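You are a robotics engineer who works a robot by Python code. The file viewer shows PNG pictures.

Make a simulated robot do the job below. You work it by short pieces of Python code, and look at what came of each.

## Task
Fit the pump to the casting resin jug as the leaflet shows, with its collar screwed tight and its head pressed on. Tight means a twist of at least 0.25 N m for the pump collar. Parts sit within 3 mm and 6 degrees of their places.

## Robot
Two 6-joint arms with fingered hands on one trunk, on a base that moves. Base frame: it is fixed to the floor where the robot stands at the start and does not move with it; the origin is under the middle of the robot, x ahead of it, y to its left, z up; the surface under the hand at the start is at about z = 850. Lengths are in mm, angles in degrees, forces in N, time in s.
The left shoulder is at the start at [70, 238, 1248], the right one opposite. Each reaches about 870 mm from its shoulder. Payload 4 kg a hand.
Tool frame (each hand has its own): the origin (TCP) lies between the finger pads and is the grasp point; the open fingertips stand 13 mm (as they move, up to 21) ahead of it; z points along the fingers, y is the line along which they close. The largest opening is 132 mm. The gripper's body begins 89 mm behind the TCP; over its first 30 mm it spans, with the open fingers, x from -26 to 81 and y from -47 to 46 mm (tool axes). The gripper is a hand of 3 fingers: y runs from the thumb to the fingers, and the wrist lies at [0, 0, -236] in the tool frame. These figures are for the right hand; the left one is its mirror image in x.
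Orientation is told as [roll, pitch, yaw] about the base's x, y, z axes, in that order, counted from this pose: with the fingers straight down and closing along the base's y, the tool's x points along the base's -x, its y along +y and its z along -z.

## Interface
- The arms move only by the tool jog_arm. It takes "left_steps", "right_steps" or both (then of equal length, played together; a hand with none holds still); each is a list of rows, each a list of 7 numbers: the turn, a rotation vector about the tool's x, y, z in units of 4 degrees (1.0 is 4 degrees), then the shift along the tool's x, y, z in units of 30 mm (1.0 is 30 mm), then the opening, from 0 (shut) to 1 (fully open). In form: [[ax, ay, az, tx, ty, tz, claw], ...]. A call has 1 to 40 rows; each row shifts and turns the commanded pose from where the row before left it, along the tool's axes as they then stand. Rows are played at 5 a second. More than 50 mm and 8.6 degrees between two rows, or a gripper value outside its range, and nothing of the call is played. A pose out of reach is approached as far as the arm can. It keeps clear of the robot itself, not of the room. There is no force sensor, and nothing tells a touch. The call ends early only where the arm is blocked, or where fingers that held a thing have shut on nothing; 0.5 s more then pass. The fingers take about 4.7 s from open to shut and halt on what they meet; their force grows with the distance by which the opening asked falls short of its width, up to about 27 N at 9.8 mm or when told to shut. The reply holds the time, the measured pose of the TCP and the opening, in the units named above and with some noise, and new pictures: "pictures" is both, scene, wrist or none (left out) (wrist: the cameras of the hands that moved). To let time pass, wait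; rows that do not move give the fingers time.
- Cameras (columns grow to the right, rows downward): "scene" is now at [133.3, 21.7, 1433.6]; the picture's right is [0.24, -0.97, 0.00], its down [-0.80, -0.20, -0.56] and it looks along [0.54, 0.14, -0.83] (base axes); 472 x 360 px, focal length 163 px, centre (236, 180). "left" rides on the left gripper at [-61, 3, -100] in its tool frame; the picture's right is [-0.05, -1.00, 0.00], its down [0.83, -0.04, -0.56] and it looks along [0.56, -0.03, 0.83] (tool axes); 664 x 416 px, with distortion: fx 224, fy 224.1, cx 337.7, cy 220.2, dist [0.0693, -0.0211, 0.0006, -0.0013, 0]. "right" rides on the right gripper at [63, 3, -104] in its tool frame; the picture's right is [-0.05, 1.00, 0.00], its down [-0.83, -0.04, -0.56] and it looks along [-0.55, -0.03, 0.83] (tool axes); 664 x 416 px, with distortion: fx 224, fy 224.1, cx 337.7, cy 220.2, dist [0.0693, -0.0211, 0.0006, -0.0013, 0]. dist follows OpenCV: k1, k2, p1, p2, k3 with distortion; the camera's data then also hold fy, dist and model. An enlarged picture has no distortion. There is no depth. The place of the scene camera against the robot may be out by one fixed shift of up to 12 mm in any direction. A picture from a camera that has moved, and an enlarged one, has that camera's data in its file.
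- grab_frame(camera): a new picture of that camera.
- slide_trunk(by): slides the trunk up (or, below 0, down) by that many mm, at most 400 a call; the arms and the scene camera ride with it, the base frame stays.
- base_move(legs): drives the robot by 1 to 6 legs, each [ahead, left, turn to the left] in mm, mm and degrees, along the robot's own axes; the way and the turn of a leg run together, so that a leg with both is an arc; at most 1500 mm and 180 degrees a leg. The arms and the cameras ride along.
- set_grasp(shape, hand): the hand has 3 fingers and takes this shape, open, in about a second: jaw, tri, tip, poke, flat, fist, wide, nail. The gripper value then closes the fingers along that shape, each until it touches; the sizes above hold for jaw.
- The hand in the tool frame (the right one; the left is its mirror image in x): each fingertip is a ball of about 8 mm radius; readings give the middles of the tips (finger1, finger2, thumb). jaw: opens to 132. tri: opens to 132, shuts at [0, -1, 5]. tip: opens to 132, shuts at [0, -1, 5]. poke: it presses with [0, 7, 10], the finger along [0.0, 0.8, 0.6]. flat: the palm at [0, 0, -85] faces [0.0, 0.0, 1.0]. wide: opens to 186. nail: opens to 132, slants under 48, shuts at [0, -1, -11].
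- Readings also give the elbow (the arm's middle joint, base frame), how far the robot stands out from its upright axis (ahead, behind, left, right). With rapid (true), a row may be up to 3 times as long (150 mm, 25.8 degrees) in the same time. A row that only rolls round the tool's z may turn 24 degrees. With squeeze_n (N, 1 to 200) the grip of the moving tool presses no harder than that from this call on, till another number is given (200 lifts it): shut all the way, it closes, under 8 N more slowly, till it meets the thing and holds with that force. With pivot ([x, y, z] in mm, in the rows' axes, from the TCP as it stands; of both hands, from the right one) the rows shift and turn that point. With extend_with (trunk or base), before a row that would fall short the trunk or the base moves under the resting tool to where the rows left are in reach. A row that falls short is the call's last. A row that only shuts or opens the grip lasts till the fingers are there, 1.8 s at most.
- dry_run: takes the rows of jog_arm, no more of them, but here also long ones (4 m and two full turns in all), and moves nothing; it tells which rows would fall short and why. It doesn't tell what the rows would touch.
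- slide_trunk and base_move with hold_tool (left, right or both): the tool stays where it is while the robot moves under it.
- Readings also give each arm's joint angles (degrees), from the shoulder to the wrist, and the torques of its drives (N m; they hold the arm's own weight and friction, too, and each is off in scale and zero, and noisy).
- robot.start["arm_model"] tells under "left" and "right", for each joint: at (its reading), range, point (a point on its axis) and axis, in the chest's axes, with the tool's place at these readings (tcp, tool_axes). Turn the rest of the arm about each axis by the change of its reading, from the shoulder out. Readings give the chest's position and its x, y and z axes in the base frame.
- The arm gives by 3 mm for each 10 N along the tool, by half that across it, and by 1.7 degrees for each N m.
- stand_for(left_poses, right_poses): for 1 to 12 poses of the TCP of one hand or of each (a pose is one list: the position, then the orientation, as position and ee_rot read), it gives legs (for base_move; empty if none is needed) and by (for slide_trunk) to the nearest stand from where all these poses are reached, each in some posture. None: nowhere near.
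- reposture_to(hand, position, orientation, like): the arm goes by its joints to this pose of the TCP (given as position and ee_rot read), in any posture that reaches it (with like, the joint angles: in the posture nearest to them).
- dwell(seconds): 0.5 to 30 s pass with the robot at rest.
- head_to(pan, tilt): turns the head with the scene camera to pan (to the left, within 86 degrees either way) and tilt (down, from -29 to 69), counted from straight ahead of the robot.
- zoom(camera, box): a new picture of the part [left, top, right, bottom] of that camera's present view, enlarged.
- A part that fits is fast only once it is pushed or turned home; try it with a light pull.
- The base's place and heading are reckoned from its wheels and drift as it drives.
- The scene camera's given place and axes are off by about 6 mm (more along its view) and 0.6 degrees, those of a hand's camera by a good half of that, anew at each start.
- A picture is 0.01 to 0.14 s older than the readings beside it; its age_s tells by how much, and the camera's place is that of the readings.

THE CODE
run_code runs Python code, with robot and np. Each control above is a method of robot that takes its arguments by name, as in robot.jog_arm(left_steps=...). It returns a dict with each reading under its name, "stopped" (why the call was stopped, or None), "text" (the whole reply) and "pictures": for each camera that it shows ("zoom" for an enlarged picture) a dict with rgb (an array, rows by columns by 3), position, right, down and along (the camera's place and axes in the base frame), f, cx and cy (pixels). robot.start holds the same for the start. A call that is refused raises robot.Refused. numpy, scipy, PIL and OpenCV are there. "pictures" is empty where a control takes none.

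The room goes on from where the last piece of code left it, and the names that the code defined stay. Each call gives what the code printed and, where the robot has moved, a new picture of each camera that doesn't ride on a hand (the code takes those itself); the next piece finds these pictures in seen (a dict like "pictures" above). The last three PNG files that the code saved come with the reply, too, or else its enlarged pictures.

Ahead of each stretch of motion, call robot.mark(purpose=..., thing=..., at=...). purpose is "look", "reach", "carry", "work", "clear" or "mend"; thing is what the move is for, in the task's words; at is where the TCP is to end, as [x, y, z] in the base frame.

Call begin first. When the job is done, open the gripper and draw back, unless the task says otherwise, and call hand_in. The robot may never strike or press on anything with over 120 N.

Request:
begin()

```text
The code runs in /workdir/runs/start0.
time_s: 0.0
left_position: [482.6, 417.2, 1124.7]
left_ee_rot: [0.0, -0.1, 0.0]
left_finger_gap: 131.8
left_shape: jaw
left_fingertips: [[-12.4, 74.6, 5.3], [11.7, 74.0, 5.7], [-0.3, -75.2, 4.7]]
left_joint angles: [-19.8, 144.2, 0.0, 98.6, -38.0, 63.3, -84.4]
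left_joint torques: [10.87, 7.3, 0.54, -4.07, 0.03, 0.11, 0.12]
left_elbow: [186.0, 423.8, 1481.8]
right_position: [622.1, -22.7, 1255.5]
right_ee_rot: [-0.1, 0.1, 0.0]
right_finger_gap: 131.9
right_shape: jaw
right_fingertips: [[11.5, 74.3, 4.8], [-12.6, 73.8, 5.4], [-0.3, -75.3, 3.2]]
right_joint angles: [112.0, -19.6, 0.0, 4.0, 7.9, -114.5, -68.3]
right_joint torques: [19.64, 4.29, -0.65, 5.05, 0.15, 0.08, 0.16]
right_elbow: [339.7, -129.0, 1387.6]
trunk travel left (down, up): [-694.0, 246.0]
robot x, y, heading: [-1.7, -1.2, 0.0]
stands out: [672.0, 235.0, 500.0, 306.0]
chest position: [4.2, 0.3, 1247.7]
chest axes: [[1.0, 0.0, -0.003], [0.0, 1.0, -0.0013], [0.003, 0.0013, 1.0]]
head pan, tilt: [14.1, 55.8]
at 0 s; pictures: scene
```

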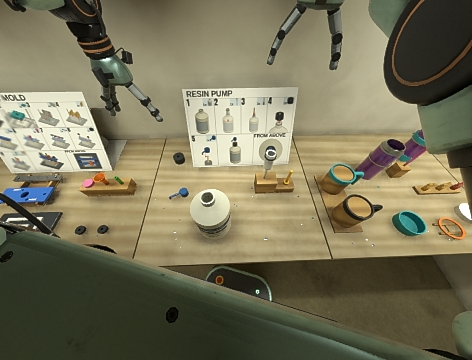

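```python
from PIL import Image
import cv2
def save(p,name,scale=1):
    im=Image.fromarray(p['rgb'] if isinstance(p,dict) else p)
    if scale!=1: im=im.resize((int(im.width*scale),int(im.height*scale)),Image.LANCZOS)
    im.save(name)
z=robot.zoom(camera='scene',box=[175,80,305,175])
print(z['text'])
print({k:v for k,v in z['pictures']['zoom'].items() if k!='rgb'}, z['pictures']['zoom']['rgb'].shape)
save(z['pictures']['zoom'],'a.png',2)
z2=robot.zoom(camera='scene',box=[160,135,310,250])
save(z2['pictures']['zoom'],'b.png',2)
print(robot.start.keys())
print(robot.start['arm_model'])
```

```text
3.63 times; it has an f, cx and cy of its own
{'position': array([ 133.3,   21.7, 1433.6]), 'right': array([ 2.437e-01, -9.698e-01,  5.000e-04]), 'down': array([-0.8035, -0.2022, -0.5599]), 'along': array([ 0.5431,  0.136 , -0.8286]), 'f': 592.8, 'cx': 221.5, 'cy': 370.6, 'age_s': 0.016} (360, 472, 3)
dict_keys(['stopped', 'text', 'time_s', 'left_position', 'left_ee_rot', 'left_finger_gap', 'left_shape', 'left_fingertips', 'left_joint angles', 'left_joint torques', 'left_elbow', 'right_position', 'right_ee_rot', 'right_finger_gap', 'right_shape', 'right_fingertips', 'right_joint angles', 'right_joint torques', 'right_elbow', 'trunk travel left (down, up)', 'robot x, y, heading', 'stands out', 'chest position', 'chest axes', 'head pan, tilt', 'pictures', 'arm_model'])
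{'left': {'at': [-19.77, 144.23, 0.0, 98.55, -38.02, 63.25, -84.41], 'range': [[-66.0, 170.0], [-23.0, 147.0], [0.0, 0.0], [2.0, 144.0], [-164.0, 164.0], [-115.0, 115.0], [-172.0, 172.0]], 'point': [[66.2, 166.2, 0.9], [66.2, 236.0, 1.0], [92.4, 292.2, 74.5], [181.6, 423.1, 236.2], [283.8, 431.7, 212.3], [475.0, 413.1, 116.8], [475.3, 413.2, 61.8]], 'axis': [[0.0, -1.0, -0.0013], [0.9421, 0.0004, -0.3354], [0.0, 0.0, 0.0], [-0.1961, 0.8121, -0.5497], [-0.8911, 0.0864, 0.4455], [0.0976, 0.9952, 0.0022], [-0.0053, -0.0017, 1.0]], 'slides': [False, False, False, False, False, False, False], 'tcp': [476.2, 413.5, -119.6], 'tool_axes': [[-1.0, 0.0001, -0.0053], [0.0001, 1.0, 0.0017], [0.0053, 0.0017, -1.0]]}, 'right': {'at': [111.98, -19.65, 0.0, 4.01, 7.93, -114.53, -68.35], 'range': [[-66.0, 170.0], [-23.0, 147.0], [0.0, 0.0], [2.0, 144.0], [-164.0, 164.0], [-115.0, 115.0], [-172.0, 172.0]], 'point': [[66.2, -169.5, 0.4], [66.2, -239.3, 0.3], [150.1, -207.0, 34.5], [334.5, -131.7, 142.0], [432.8, -97.2, 157.5], [613.7, -25.3, 247.5], [614.0, -25.3, 192.5]], 'axis': [[0.0, -1.0, -0.0013], [0.3771, 0.0012, -0.9262], [0.0, 0.0, 0.0], [0.3114, -0.9419, 0.1256], [0.8437, 0.3349, 0.4195], [0.3688, -0.9295, 0.0003], [0.0046, 0.0016, -1.0]], 'slides': [False, False, False, False, False, False, False], 'tcp': [614.8, -25.0, 11.1], 'tool_axes': [[-1.0, 0.0002, -0.0046], [0.0002, 1.0, 0.0016], [0.0046, 0.0016, -1.0]]}}
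at 0 s; pictures: a.png, b.png
```

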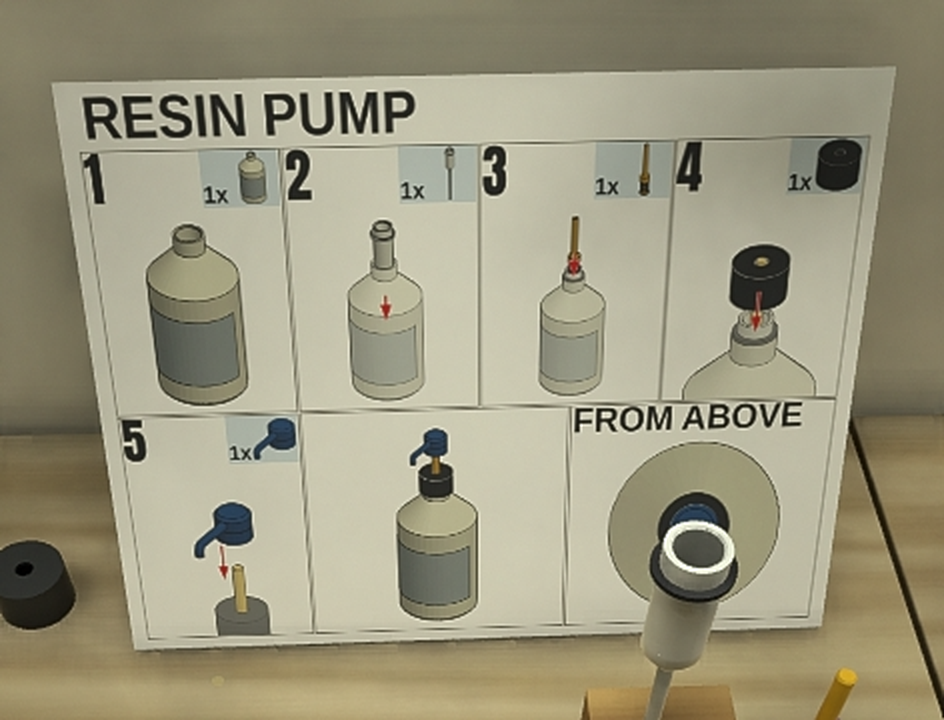

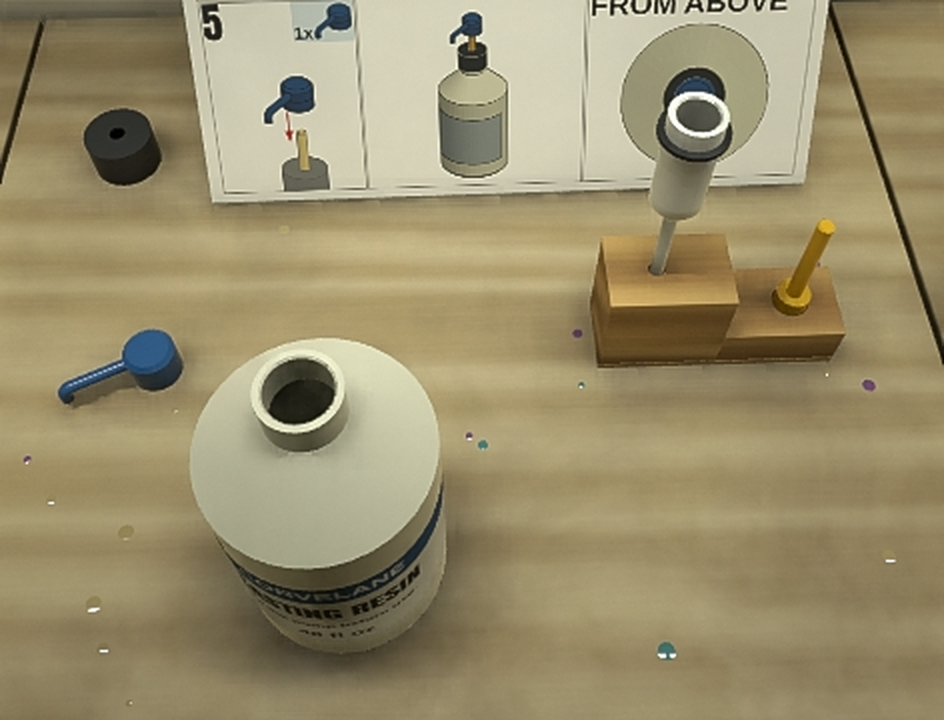

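```python
def zm(cam,box,name=None,scale=2):
    z=robot.zoom(camera=cam,box=list(box)); p=z['pictures']['zoom']
    if name: save(p,name,scale)
    return p
a=zm('scene',[185,93,245,138],'a.png',2.5)
b=zm('scene',[238,93,298,138],'b.png',2.5)
c=zm('scene',[187,128,257,178],'c.png',2.5)
print(a['f'],c['f'])
```

```text
1284.4 1100.9
at 0 s; pictures: a.png, b.png, c.png
```

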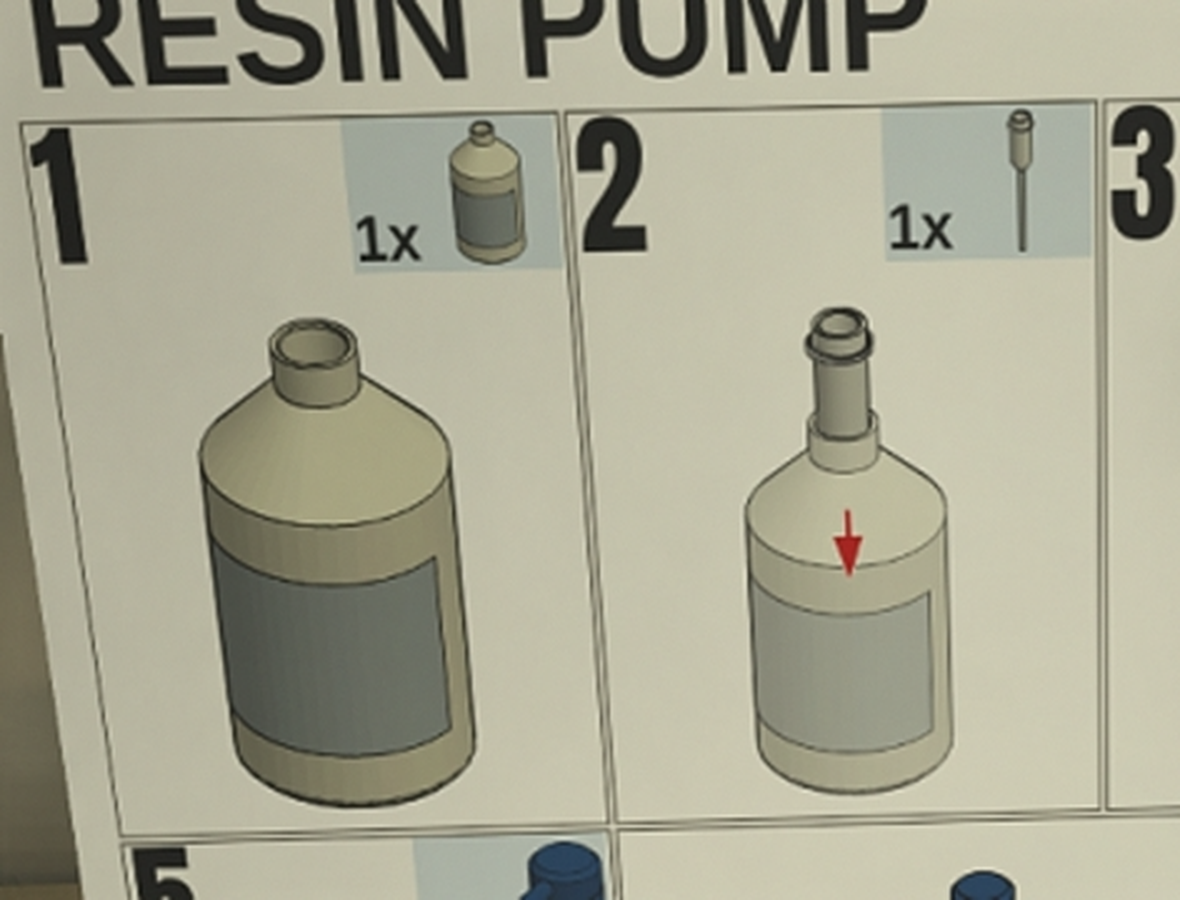

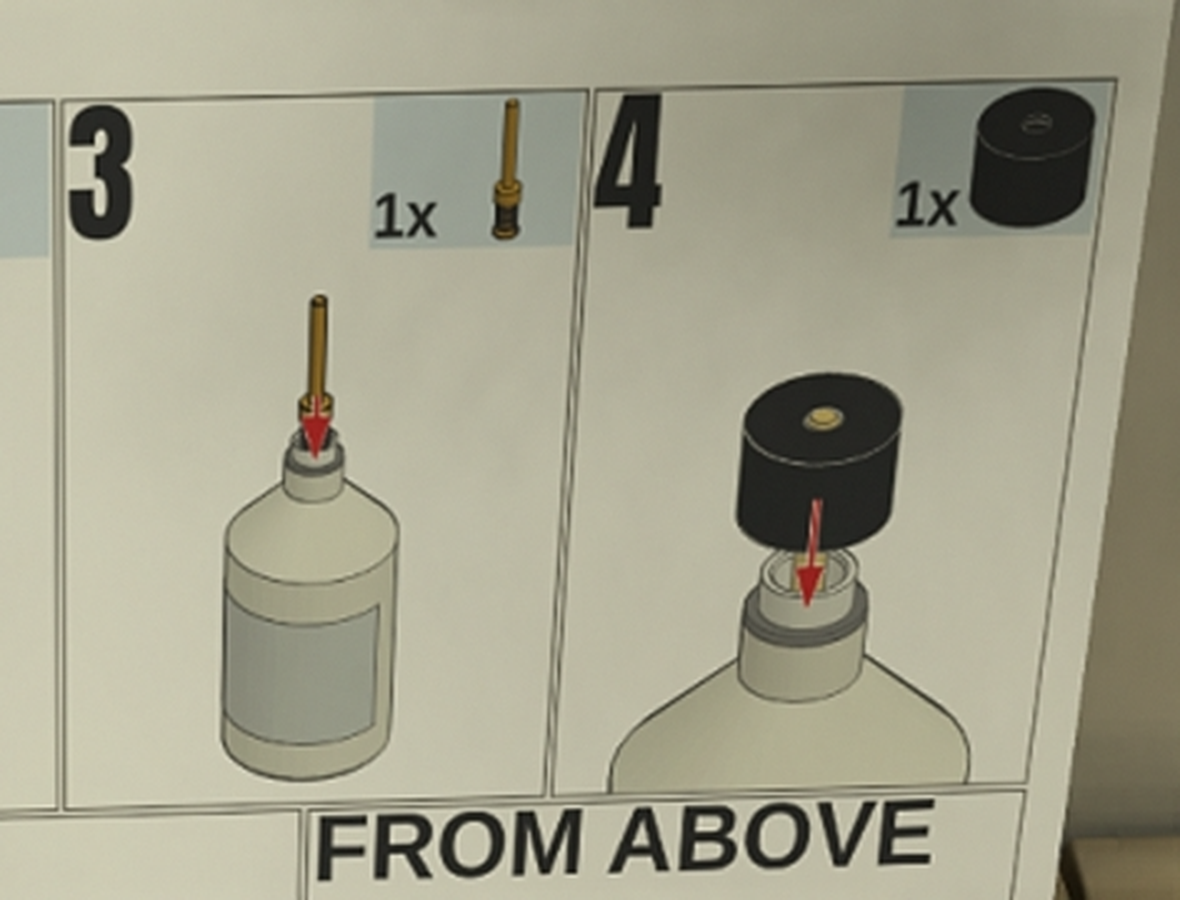

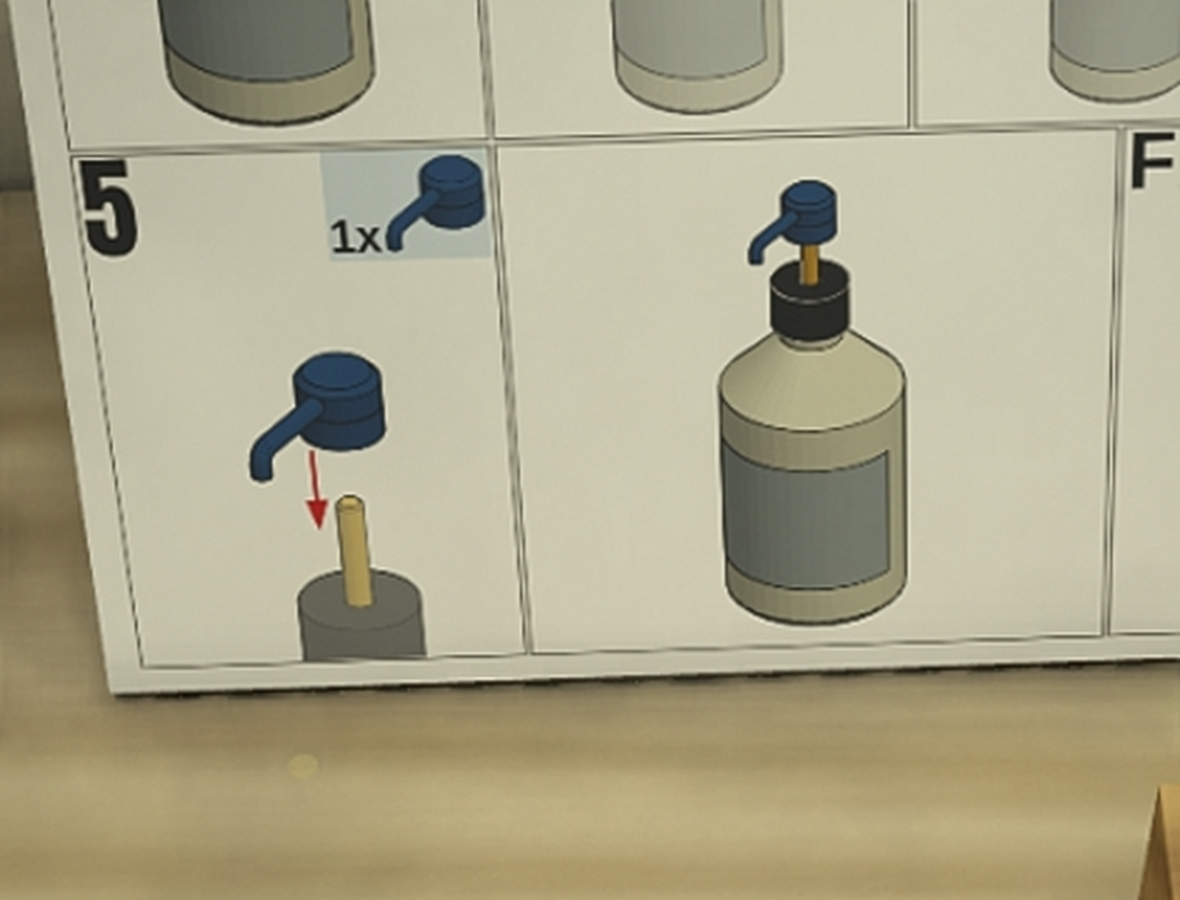

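```python
a=zm('scene',[245,128,305,173],'a.png',2.5)
l=robot.grab_frame(camera='left'); r=robot.grab_frame(camera='right')
print(l['text'])
save(l['pictures']['left'],'b.png',1.5); save(r['pictures']['right'],'c.png',1.5)
for p in (l['pictures']['left'],r['pictures']['right']): print({k:v for k,v in p.items() if k!='rgb'})
```

```text
taken
{'position': array([ 543.7,  419.5, 1223.6]), 'right': array([ 0.0515, -0.9987,  0.0012]), 'down': array([-0.8304, -0.0422,  0.5557]), 'along': array([-0.5549, -0.0296, -0.8315]), 'f': 224.0, 'cx': 337.7, 'cy': 220.2, 'fy': 224.1, 'dist': array([ 0.0693, -0.0211,  0.0006, -0.0013,  0.    ]), 'model': 'radial', 'age_s': 0.041}
{'position': array([ 559.8,  -18.1, 1359.5]), 'right': array([ 0.052 ,  0.9986, -0.001 ]), 'down': array([ 0.8313, -0.0427,  0.5541]), 'along': array([ 0.5533, -0.0296, -0.8324]), 'f': 224.0, 'cx': 337.7, 'cy': 220.2, 'fy': 224.1, 'dist': array([ 0.0693, -0.0211,  0.0006, -0.0013,  0.    ]), 'model': 'radial', 'age_s': 0.039}
at 0 s; pictures: a.png, b.png, c.png
```

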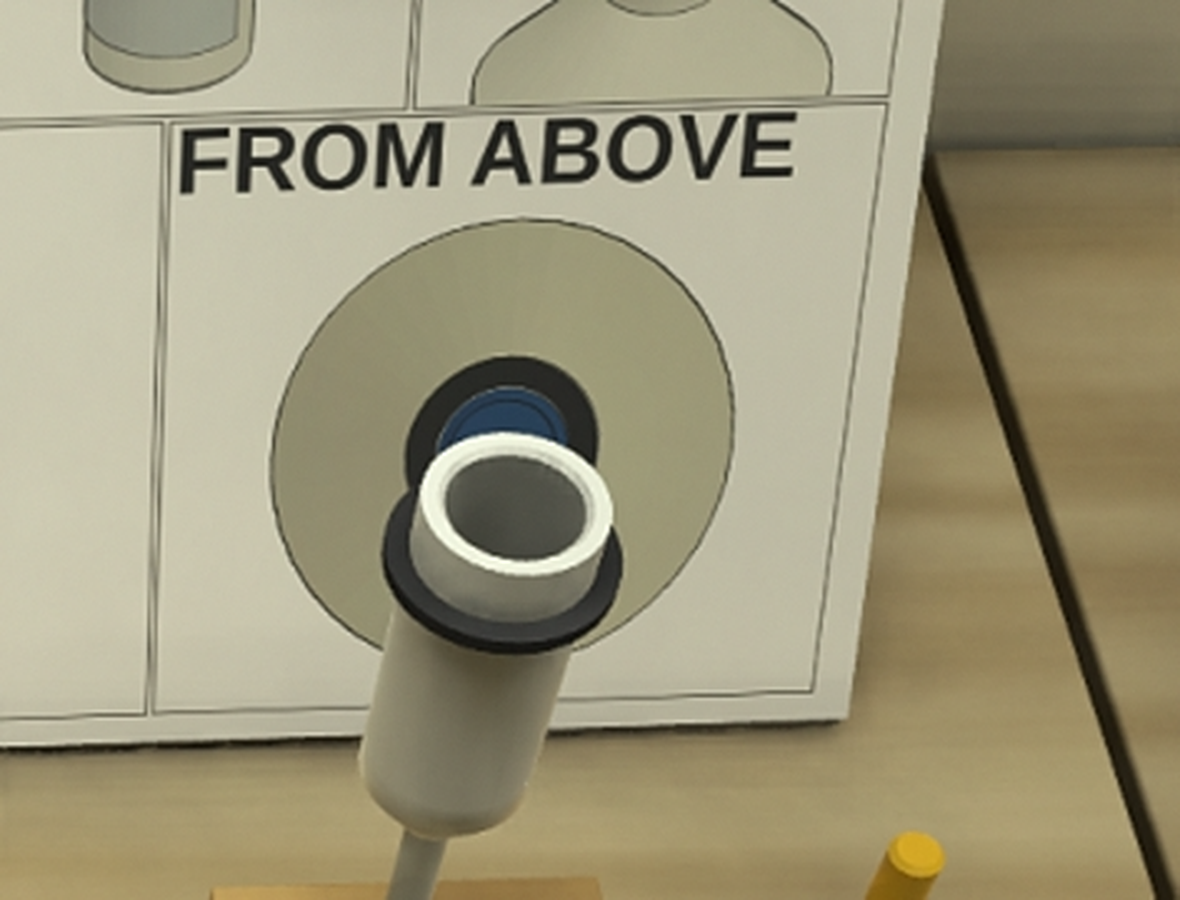

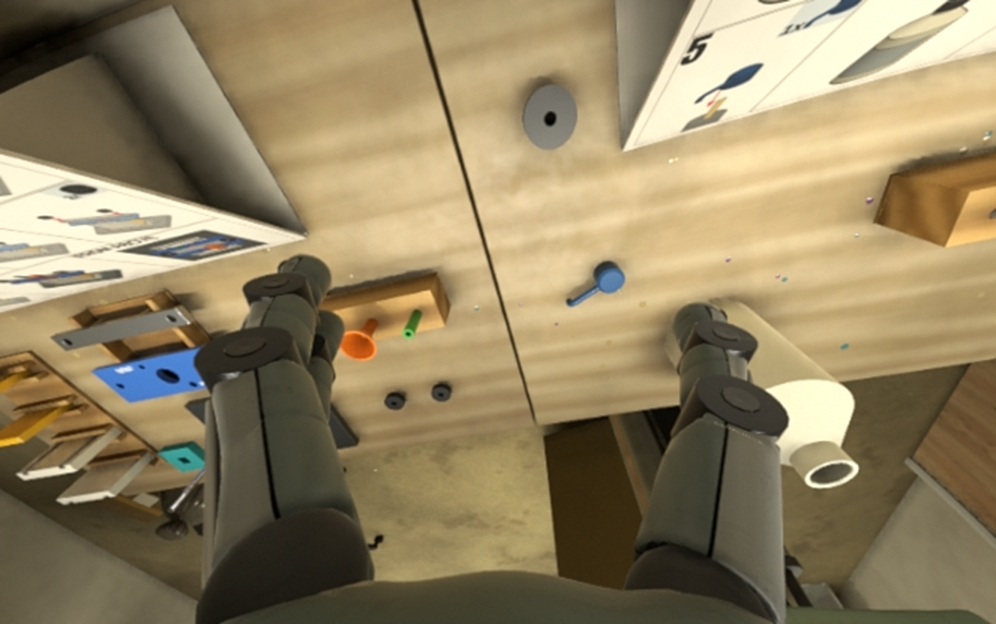

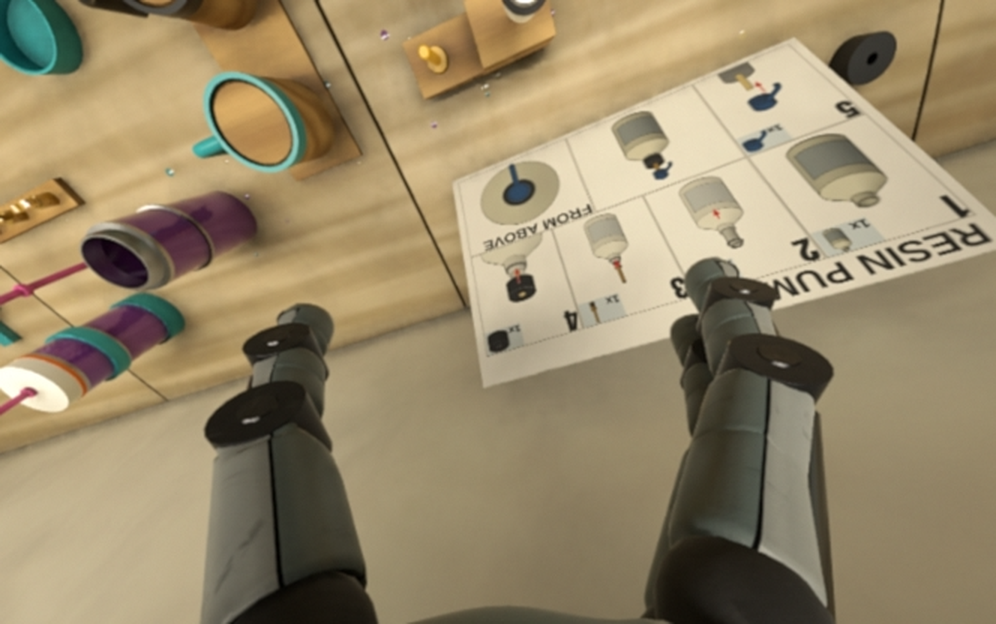

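```python
a=zm('right',[295,80,415,165],'a.png',1.5)
b=zm('right',[255,0,385,80],'b.png',1.5)
c=zm('left',[330,40,450,215],'c.png',1.5)
for p in (a,b,c): print({k:v for k,v in p.items() if k!='rgb'},p['rgb'].shape)
```

```text
{'position': array([ 559.8,  -18.1, 1359.5]), 'right': array([ 0.052 ,  0.9986, -0.001 ]), 'down': array([ 0.8313, -0.0427,  0.5541]), 'along': array([ 0.5533, -0.0296, -0.8324]), 'f': 1126.6, 'cx': 246.1, 'cy': 689.6, 'age_s': 0.039} (415, 664, 3)
{'position': array([ 559.8,  -18.1, 1359.5]), 'right': array([ 0.052 ,  0.9986, -0.001 ]), 'down': array([ 0.8313, -0.0427,  0.5541]), 'along': array([ 0.5533, -0.0296, -0.8324]), 'f': 1176.1, 'cx': 420.8, 'cy': 1118.7, 'age_s': 0.039} (415, 664, 3)
{'position': array([ 543.7,  419.5, 1223.6]), 'right': array([ 0.0515, -0.9987,  0.0012]), 'down': array([-0.8304, -0.0422,  0.5557]), 'along': array([-0.5549, -0.0296, -0.8315]), 'f': 549.3, 'cx': 205.6, 'cy': 427.4, 'age_s': 0.041} (415, 664, 3)
at 0 s; pictures: a.png, b.png, c.png
```

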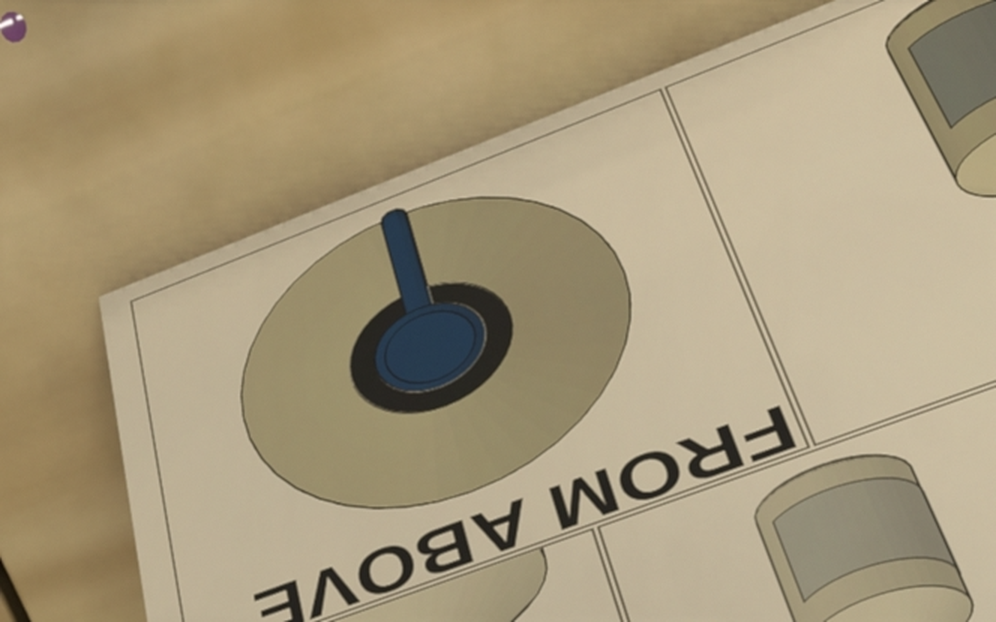

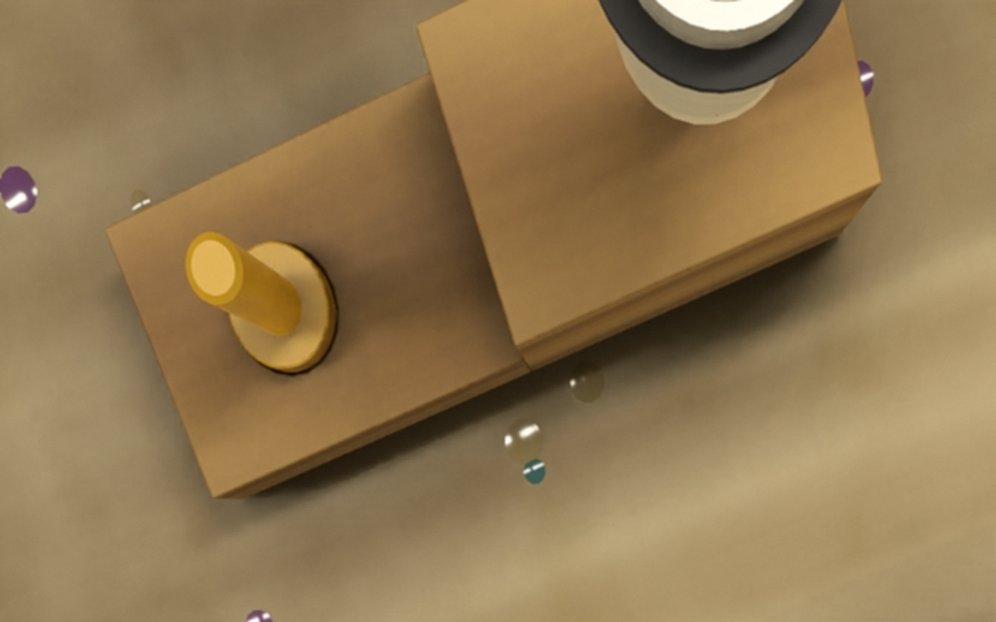

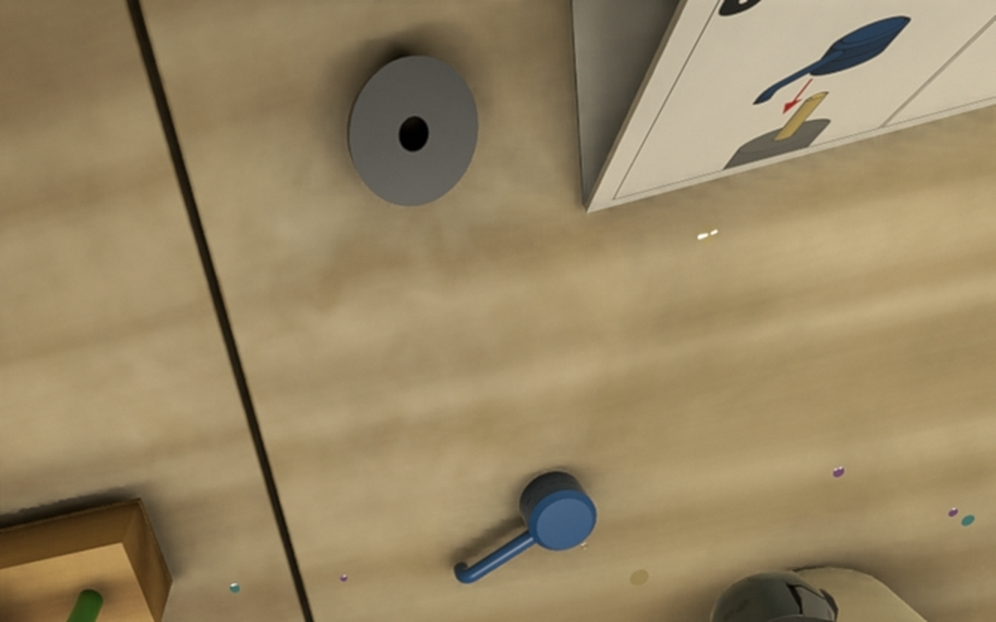

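```python
def ray(p,u,v):
    if 'dist' in p and p['dist'] is not None:
        K=np.array([[p['f'],0,p['cx']],[0,p.get('fy',p['f']),p['cy']],[0,0,1]])
        x,y=cv2.undistortPoints(np.array([[[u,v]]],float),K,np.array(p['dist'],float))[0,0]
    else:
        x=(u-p['cx'])/p['f']; y=(v-p['cy'])/p['f']
    d=x*np.array(p['right'])+y*np.array(p['down'])+np.array(p['along'])
    return np.array(p['position'],float),d/np.linalg.norm(d)
def onz(p,u,v,z):
    o,d=ray(p,u,v); return o+d*(z-o[2])/d[2]
def proj(p,X):
    X=np.atleast_2d(X)-np.array(p['position'])
    c=np.stack([X@np.array(p['right']),X@np.array(p['down']),X@np.array(p['along'])],1)
    x=c[:,0]/c[:,2]; y=c[:,1]/c[:,2]
    if 'dist' in p and p['dist'] is not None:
        k1,k2,p1,p2,k3=p['dist']; r2=x*x+y*y; k=1+k1*r2+k2*r2**2+k3*r2**3
        x,y=x*k+2*p1*x*y+p2*(r2+2*x*x), y*k+p1*(r2+2*y*y)+2*p2*x*y
    return np.stack([p['cx']+p['f']*x,p['cy']+p.get('fy',p['f'])*y],1)
def tri(rays):
    A=np.zeros((3,3));b=np.zeros(3)
    for o,d in rays:
        M=np.eye(3)-np.outer(d,d);A+=M;b+=M@o
    X=np.linalg.solve(A,b)
    return X,[float(np.linalg.norm(np.cross(X-o,d))) for o,d in rays]
np.set_printoptions(precision=2,suppress=True)
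P={}
P['s_neck']=zm('scene',[188,181,228,211],'a.png',2)
P['s_jug']=zm('scene',[170,183,250,243],'b.png',2)
P['l_jug']=zm('left',[440,190,590,335],'c.png',2)
for k,p in P.items(): print(k,p['f'],p['cx'],p['cy'])
```

```text
s_neck 1926.6 566.4 -8.8
s_jug 963.3 389.4 -14.7
l_jug 656.6 -167.3 87.4
at 0 s; pictures: a.png, b.png, c.png
```

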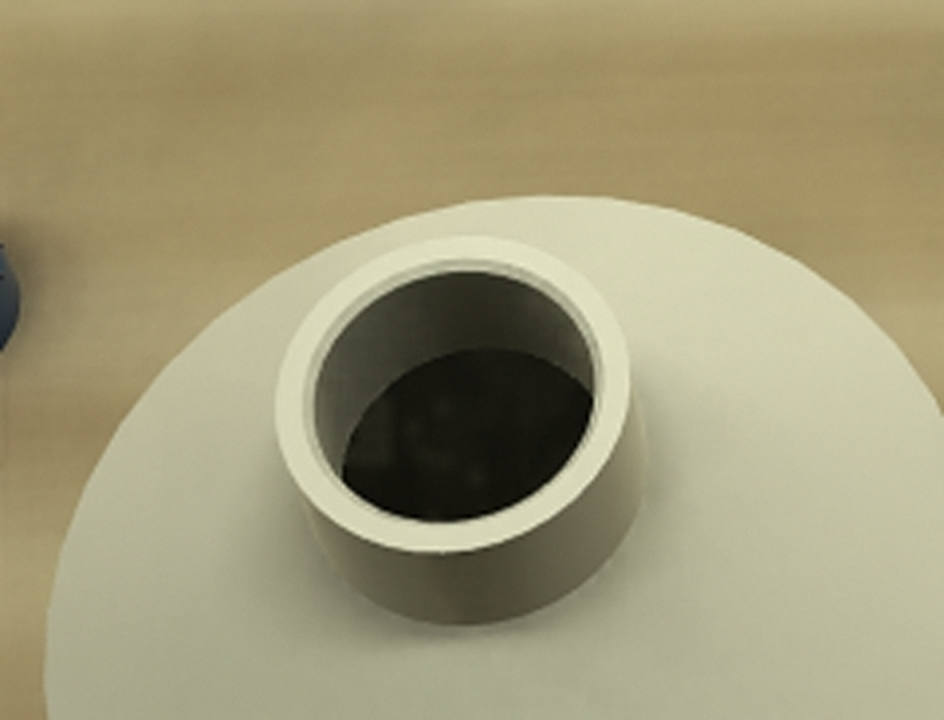

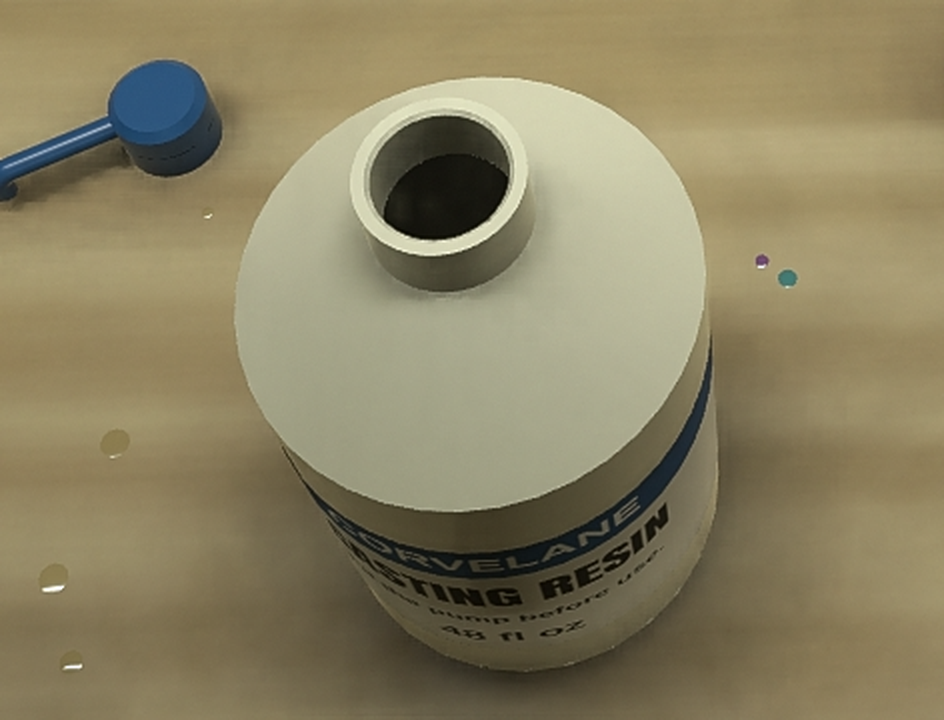

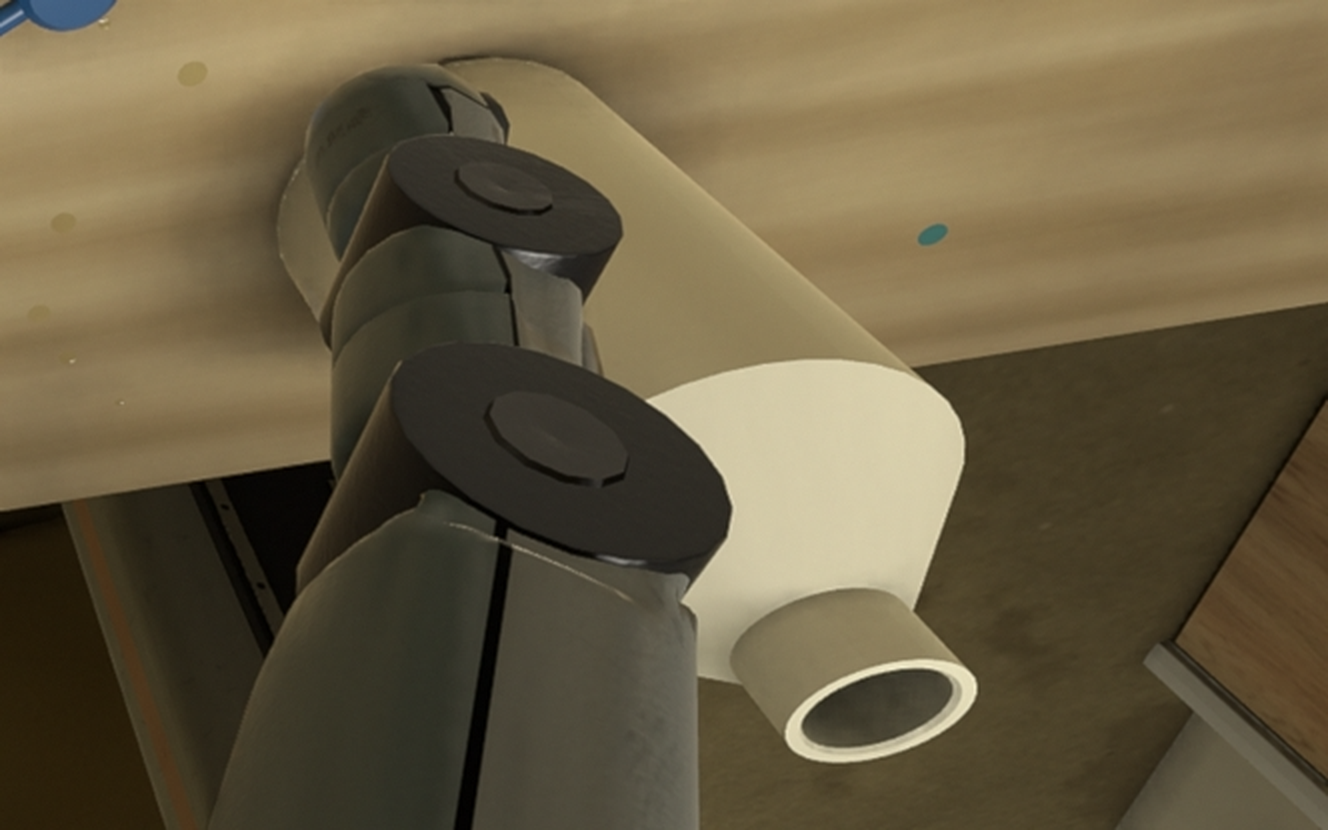

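```python
R=lambda k,u,v,s=2: ray(P[k],u/s,v/s)
print('neck',tri([R('s_neck',453,393),R('l_jug',880,711)]))
print('drop tan',tri([R('s_jug',115,443),R('l_jug',192,73)]))
print('drop tan2',tri([R('s_jug',54,578),R('l_jug',63,222)]))
print('drop tan3',tri([R('s_jug',72,661),R('l_jug',39,313)]))
P['s_pump']=zm('scene',[240,140,310,200],'a.png',2)
P['s_col']=zm('scene',[150,146,226,203],'b.png',2)
P['l_blk']=zm('left',[560,70,664,180],'c.png',2)
P['r_pis']=b; P['l_col']=c
```

```text
neck (array([ 308.11,  145.3 , 1054.54]), [2.673989076965126, 2.6739890769650945])
drop tan (array([315.75, 255.12, 846.68]), [31.902711019837817, 31.902711019837785])
drop tan2 (array([260.33, 269.73, 836.42]), [14.63418212357058, 14.634182123570644])
drop tan3 (array([230.06, 262.37, 839.19]), [1.747218360702532, 1.7472183607025498])
at 0 s; pictures: a.png, b.png, c.png
```

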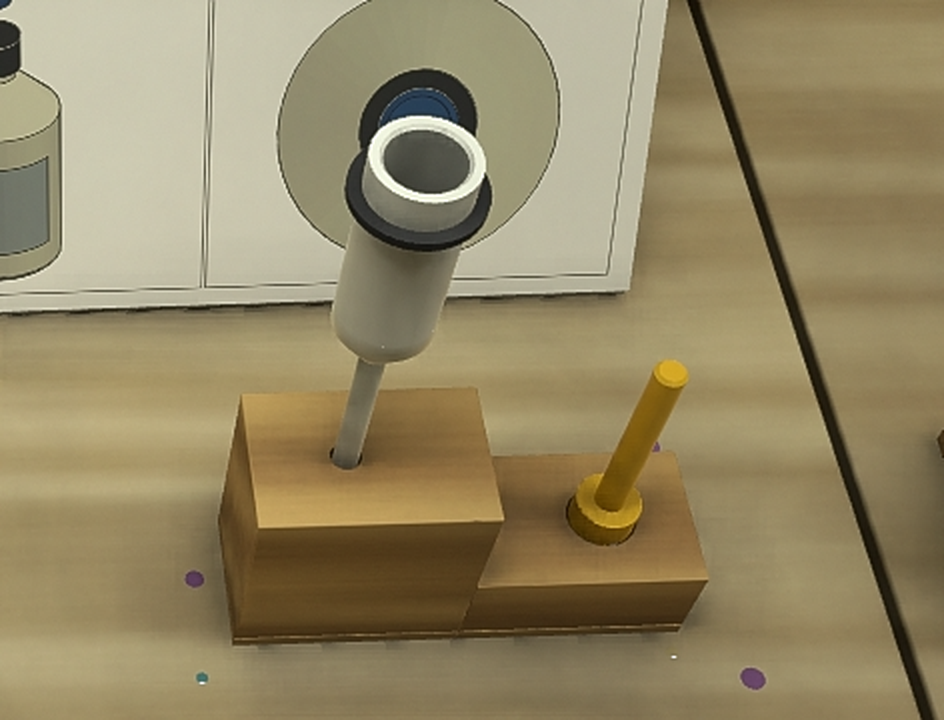

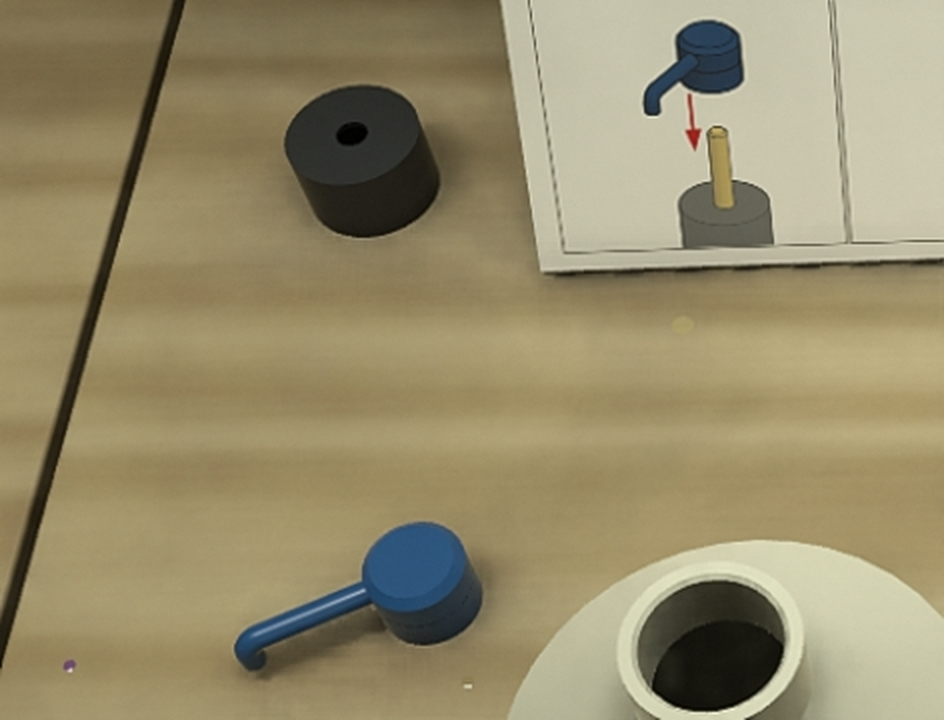

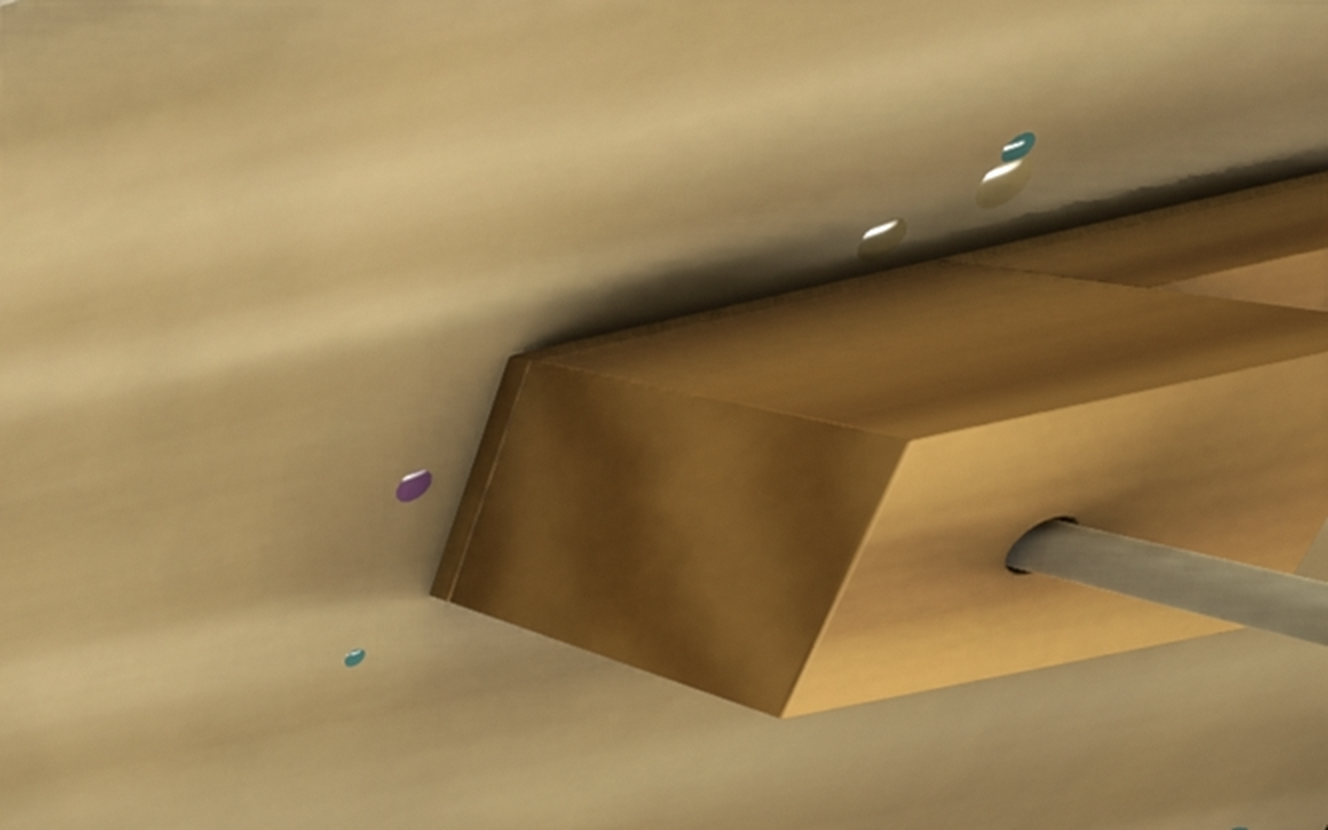

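```python
S={'r_pis':1.5,'l_col':1.5}
def R(k,u,v): s=S.get(k,2); return ray(P[k],u/s,v/s)
obs={
'd_purple':[('s_pump',194,579),('l_blk',413,485)],
'd_teal':[('s_pump',202,679),('l_blk',354,657)],
'b_bl':[('s_pump',242,395),('l_blk',910,441),('r_pis',880,181)],
'b_fl':[('s_pump',258,528),('l_blk',781,717)],
'b_br':[('s_pump',476,388),('r_pis',518,346)],
'b_fr':[('s_pump',503,520),('r_pis',418,25)],
'c_fr':[('s_pump',708,579),('r_pis',107,230)],
'c_br':[('s_pump',675,452),('r_pis',213,497)],
'pistop':[('s_pump',671,373),('r_pis',213,268)],
'd_purple2':[('s_pump',753,678),('r_pis',18,189)],
'd_teal2':[('l_blk',1018,147),('r_pis',534,471)],
'd_tan2':[('l_blk',882,238),('r_pis',587,382)],
'collar':[('s_col',351,133),('l_col',413,133)],
'head':[('s_col',415,562),('l_col',563,522)],
'd_p3':[('s_col',69,665),('l_col',344,578)],
'leaf':[('s_col',541,271),('l_col',589,211)],
'd_p4':[('s_jug',762,261),('l_col',953,512)],
'd_t4':[('s_jug',787,279),('l_col',968,520)],
'neck':[('s_neck',453,393),('l_jug',880,711)],
'hole':[('s_pump',346,457),('l_blk',1043,545)],
}
for k,o in obs.items(): 
    X,e=tri([R(*x) for x in o]); print(k,X,np.array(e))
for x in [('s_jug',115,443),('s_jug',54,578),('s_jug',72,661),('s_jug',208,214),('l_jug',192,73),('l_jug',63,222),('l_jug',39,313),('l_jug',932,235),('l_jug',105,22)]:
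    o,d=R(*x); print(x,o+d*(846-o[2])/d[2])
```

```text
d_purple [479.06  46.46 860.07] [6.55 6.55]
d_teal [443.4   36.35 858.76] [5.88 5.88]
b_bl [507.44  36.59 926.83] [ 7.2  10.77  7.05]
b_fl [457.67  28.38 930.91] [6.74 6.74]
b_br [533.42 -36.29 931.62] [2.83 2.83]
b_fr [486.32 -50.25 930.  ] [2.89 2.89]
c_fr [ 507.34 -121.77  890.92] [2.33 2.33]
c_br [ 553.88 -107.95  893.1 ] [2.27 2.27]
pistop [522.29 -86.75 970.62] [2.14 2.14]
d_purple2 [ 495.56 -147.32  856.53] [2.52 2.52]
d_teal2 [544.83 -41.77 842.02] [7.13 7.13]
d_tan2 [528.33 -27.75 841.95] [6.94 6.94]
collar [535.94 382.23 906.6 ] [2.9 2.9]
head [391.13 296.51 889.22] [1.61 1.61]
d_p3 [342.83 392.94 867.84] [2.38 2.38]
leaf [514.14 309.68 877.74] [3.54 3.54]
d_p4 [393.73  96.14 859.07] [4.48 4.48]
d_t4 [389.75  86.63 858.78] [4.34 4.34]
neck [ 308.11  145.3  1054.54] [2.67 2.67]
hole [488.86   6.53 931.45] [7.39 7.39]
('s_jug', 115, 443) [292.73 277.5  846.  ]
('s_jug', 54, 578) [249.09 277.18 846.  ]
('s_jug', 72, 661) [227.92 261.05 846.  ]
('s_jug', 208, 214) [374.61 281.56 846.  ]
('l_jug', 192, 73) [340.72 235.12 846.  ]
('l_jug', 63, 222) [278.76 264.26 846.  ]
('l_jug', 39, 313) [236.98 264.01 846.  ]
('l_jug', 932, 235) [288.82 -47.2  846.  ]
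('l_jug', 105, 22) [357.78 268.16 846.  ]
at 0 s; pictures: none, as the robot has not moved
```

```python
from scipy.optimize import least_squares
from scipy.spatial.transform import Rotation as Ro
def camR(p): 
    M=np.stack([p['right'],p['down'],p['along']],1); U,_,V=np.linalg.svd(M); return U@V
def corr(p,c):
    q=dict(p); M=camR(p); q['position']=np.array(p['position'])+M@c[:3]
    M2=M@Ro.from_rotvec(np.radians(c[3:6])).as_matrix()
    q['right'],q['down'],q['along']=M2.T
    return q
names=list(obs)
flat=['d_purple','d_teal','d_purple2','d_teal2','d_tan2','d_p3','leaf','d_p4','d_t4']
tops=['b_bl','b_fl','b_br','b_fr','hole']
def res(x):
    C={'s':x[0:6],'l':x[6:12],'r':x[12:18]}; zt,zb=x[18:20]; X=x[20:].reshape(-1,3); r=[]
    r+=list(C['s']/[7,7,10,.5,.5,.5])+list(C['l']/[3,3,4,.3,.3,.3])+list(C['r']/[3,3,4,.3,.3,.3])
    for n,Xi in zip(names,X):
        for k,u,v in obs[n]:
            s=S.get(k,2); o,d=ray(corr(P[k],C[k[0]]),u/s,v/s); r+=list(np.cross(Xi-o,d)/0.5)
        if n in flat: r.append((Xi[2]-zt)/0.4)
        if n in tops: r.append((Xi[2]-zb)/0.4)
    r.append((zt-850)/10)
    return np.array(r)
x0=np.r_[np.zeros(18),855,925,np.ravel([tri([R(*x) for x in obs[n]])[0] for n in names])]
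sol=least_squares(res,x0); x=sol.x
print(x[:18].reshape(3,6),x[18:20],2*sol.cost,(sol.fun[:18]**2).sum())
for n,Xi in zip(names,x[20:].reshape(-1,3)): print(n,Xi)
C={'s':x[0:6],'l':x[6:12],'r':x[12:18]}
X0=dict(zip(names,x[20:].reshape(-1,3)))
```

```text
[[ 0.96 -0.38  7.63 -1.52  0.48 -0.55]
 [-0.04 -2.7  -7.46 -0.22  0.08 -0.06]
 [-0.48 -4.83 -3.22  0.3   0.03 -0.2 ]] [846.72 921.51] 48.3214234766449 21.689202407331734
d_purple [476.71  33.66 846.6 ]
d_teal [440.12  23.58 846.6 ]
b_bl [502.56  30.6  921.39]
b_fl [455.17  16.77 921.54]
b_br [524.3  -40.67 921.41]
b_fr [476.7  -54.78 921.58]
c_fr [ 498.12 -127.32  881.74]
c_br [ 545.56 -113.66  881.11]
pistop [513.57 -91.15 961.5 ]
d_purple2 [ 486.21 -153.64  846.82]
d_teal2 [543.48 -42.41 846.71]
d_tan2 [527.01 -28.62 846.7 ]
collar [537.98 379.89 872.84]
head [384.24 287.92 869.79]
d_p3 [333.95 388.45 846.38]
leaf [513.93 302.36 847.4 ]
d_p4 [388.68  83.78 846.61]
d_t4 [384.7   74.2  846.65]
neck [ 301.4   134.29 1052.3 ]
hole [487.36  -5.09 921.62]
at 0 s; pictures: none, as the robot has not moved
```

```python
def PC(k): return corr(P[k],C[k[0]])
def onvert(p,u,v,xy):
    o,d=ray(p,u,v); t=((np.array(xy)-o[:2])@d[:2])/(d[:2]@d[:2]); X=o+t*d
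    return X,t
sp=PC('s_pump')
for nm,(u,v) in {'top':(427,159),'flange top':(419,190),'body bottom':(385,318)}.items():
    X,t=onvert(sp,u/2,v/2,X0['hole'][:2]); dep=(X-sp['position'])@sp['along']; print(nm,X,'mm/px2',dep/sp['f']/2)
def circ(p,pts,z,s=2):
    Q=np.array([onz(p,u/s,v/s,z)[:2] for u,v in pts])
    A=np.c_[2*Q,np.ones(len(Q))]; b_=(Q**2).sum(1); c=np.linalg.lstsq(A,b_,rcond=None)[0]
    r=np.sqrt(c[2]+c[0]**2+c[1]**2); return c[:2],2*r,np.std(np.linalg.norm(Q-c[:2],axis=1))
sn=PC('s_neck')
print('neck out',circ(sn,[(276,405),(470,235),(630,372),(440,552),(330,508),(575,498),(330,288),(585,279)],1052.3))
print('neck in',circ(sn,[(315,405),(468,271),(595,380),(443,522)],1051.5))
sj=PC('s_jug')
for z in (990,1000,1010): print('shoulder',z,circ(sj,[(235,315),(490,77),(707,285),(450,511),(320,472),(620,450),(300,155)],z))
print('bottom',circ(sj,[(400,622),(460,660),(530,671),(620,645),(680,590)],846.7))
sc=PC('s_col'); lc=PC('l_col')
print('collar top',circ(sc,[(285,145),(362,85),(418,125),(340,184)],872.8),circ(lc,[(349,135),(418,55),(478,128),(410,206)],872.8,1.5))
print('collar hole',circ(lc,[(398,135),(414,116),(429,133),(412,152)],872.8,1.5))
print('collar bottom',circ(sc,[(318,216),(360,236),(405,226),(439,185)],846.7))
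print('head top',circ(lc,[(528,522),(567,490),(597,518),(560,551)],868,1.5))
print('head bottom',circ(sc,[(385,626),(422,643),(460,632),(482,597)],846.7))
print('spout',tri([ray(sc,250/2,640/2),ray(lc,468/1.5,575/1.5)]))
rp=PC('r_pis')
print('stem',circ(rp,[(187,265),(212,233),(241,270),(216,304)],960.5,1.5))
print('disc',circ(rp,[(232,320),(270,242),(330,305),(285,370)],890,1.5))
print('disc centre',tri([ray(sp,610/2,500/2),ray(rp,279/1.5,305/1.5)]))
```

```text
top [ 487.47   -3.52 1057.52] mm/px2 0.25103682880284056
flange top [ 487.46   -3.74 1045.86] mm/px2 0.256037349066812
body bottom [487.4   -4.53 992.23] mm/px2 0.2790486473753198
neck out (array([301.98, 134.33]), np.float64(37.81637961647785), np.float64(0.21815218847348097))
neck in (array([301.72, 134.22]), np.float64(30.1002043455609), np.float64(0.00616021669644043))
shoulder 990 (array([304.1 , 135.62]), np.float64(113.92391384724478), np.float64(0.2356075234922521))
shoulder 1000 (array([300.3 , 133.02]), np.float64(111.31989605134815), np.float64(0.23022212052197305))
shoulder 1010 (array([296.51, 130.42]), np.float64(108.71587825545015), np.float64(0.22483671755166387))
bottom (array([300.12, 132.35]), np.float64(110.8970939959373), np.float64(0.07211414507449555))
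collar top (array([538.  , 379.35]), np.float64(46.137826598508035), np.float64(0.07571372867302947)) (array([537.55, 379.92]), np.float64(47.2769548423431), np.float64(0.015748217865066826))
collar hole (array([537.43, 379.85]), np.float64(11.336549797322263), np.float64(0.020959632380758465))
collar bottom (array([535.9 , 376.98]), np.float64(45.94041785929926), np.float64(0.02009007417726702))
head top (array([383.32, 288.16]), np.float64(32.574500578825806), np.float64(0.15178820193867837))
head bottom (array([384.07, 288.05]), np.float64(32.6840256216574), np.float64(0.16401871409772992))
spout (array([349.28, 327.69, 863.89]), [0.09552604714740802, 0.09552604714744017])
stem (array([513.57, -91.47]), np.float64(9.720931239259299), np.float64(0.09388795770528675))
disc (array([513.35, -91.66]), np.float64(21.310582216883233), np.float64(0.04984215822144485))
disc centre (array([513.18, -91.73, 891.95]), [0.23916688563556132, 0.23916688563559696])
at 0 s; pictures: none, as the robot has not moved
```

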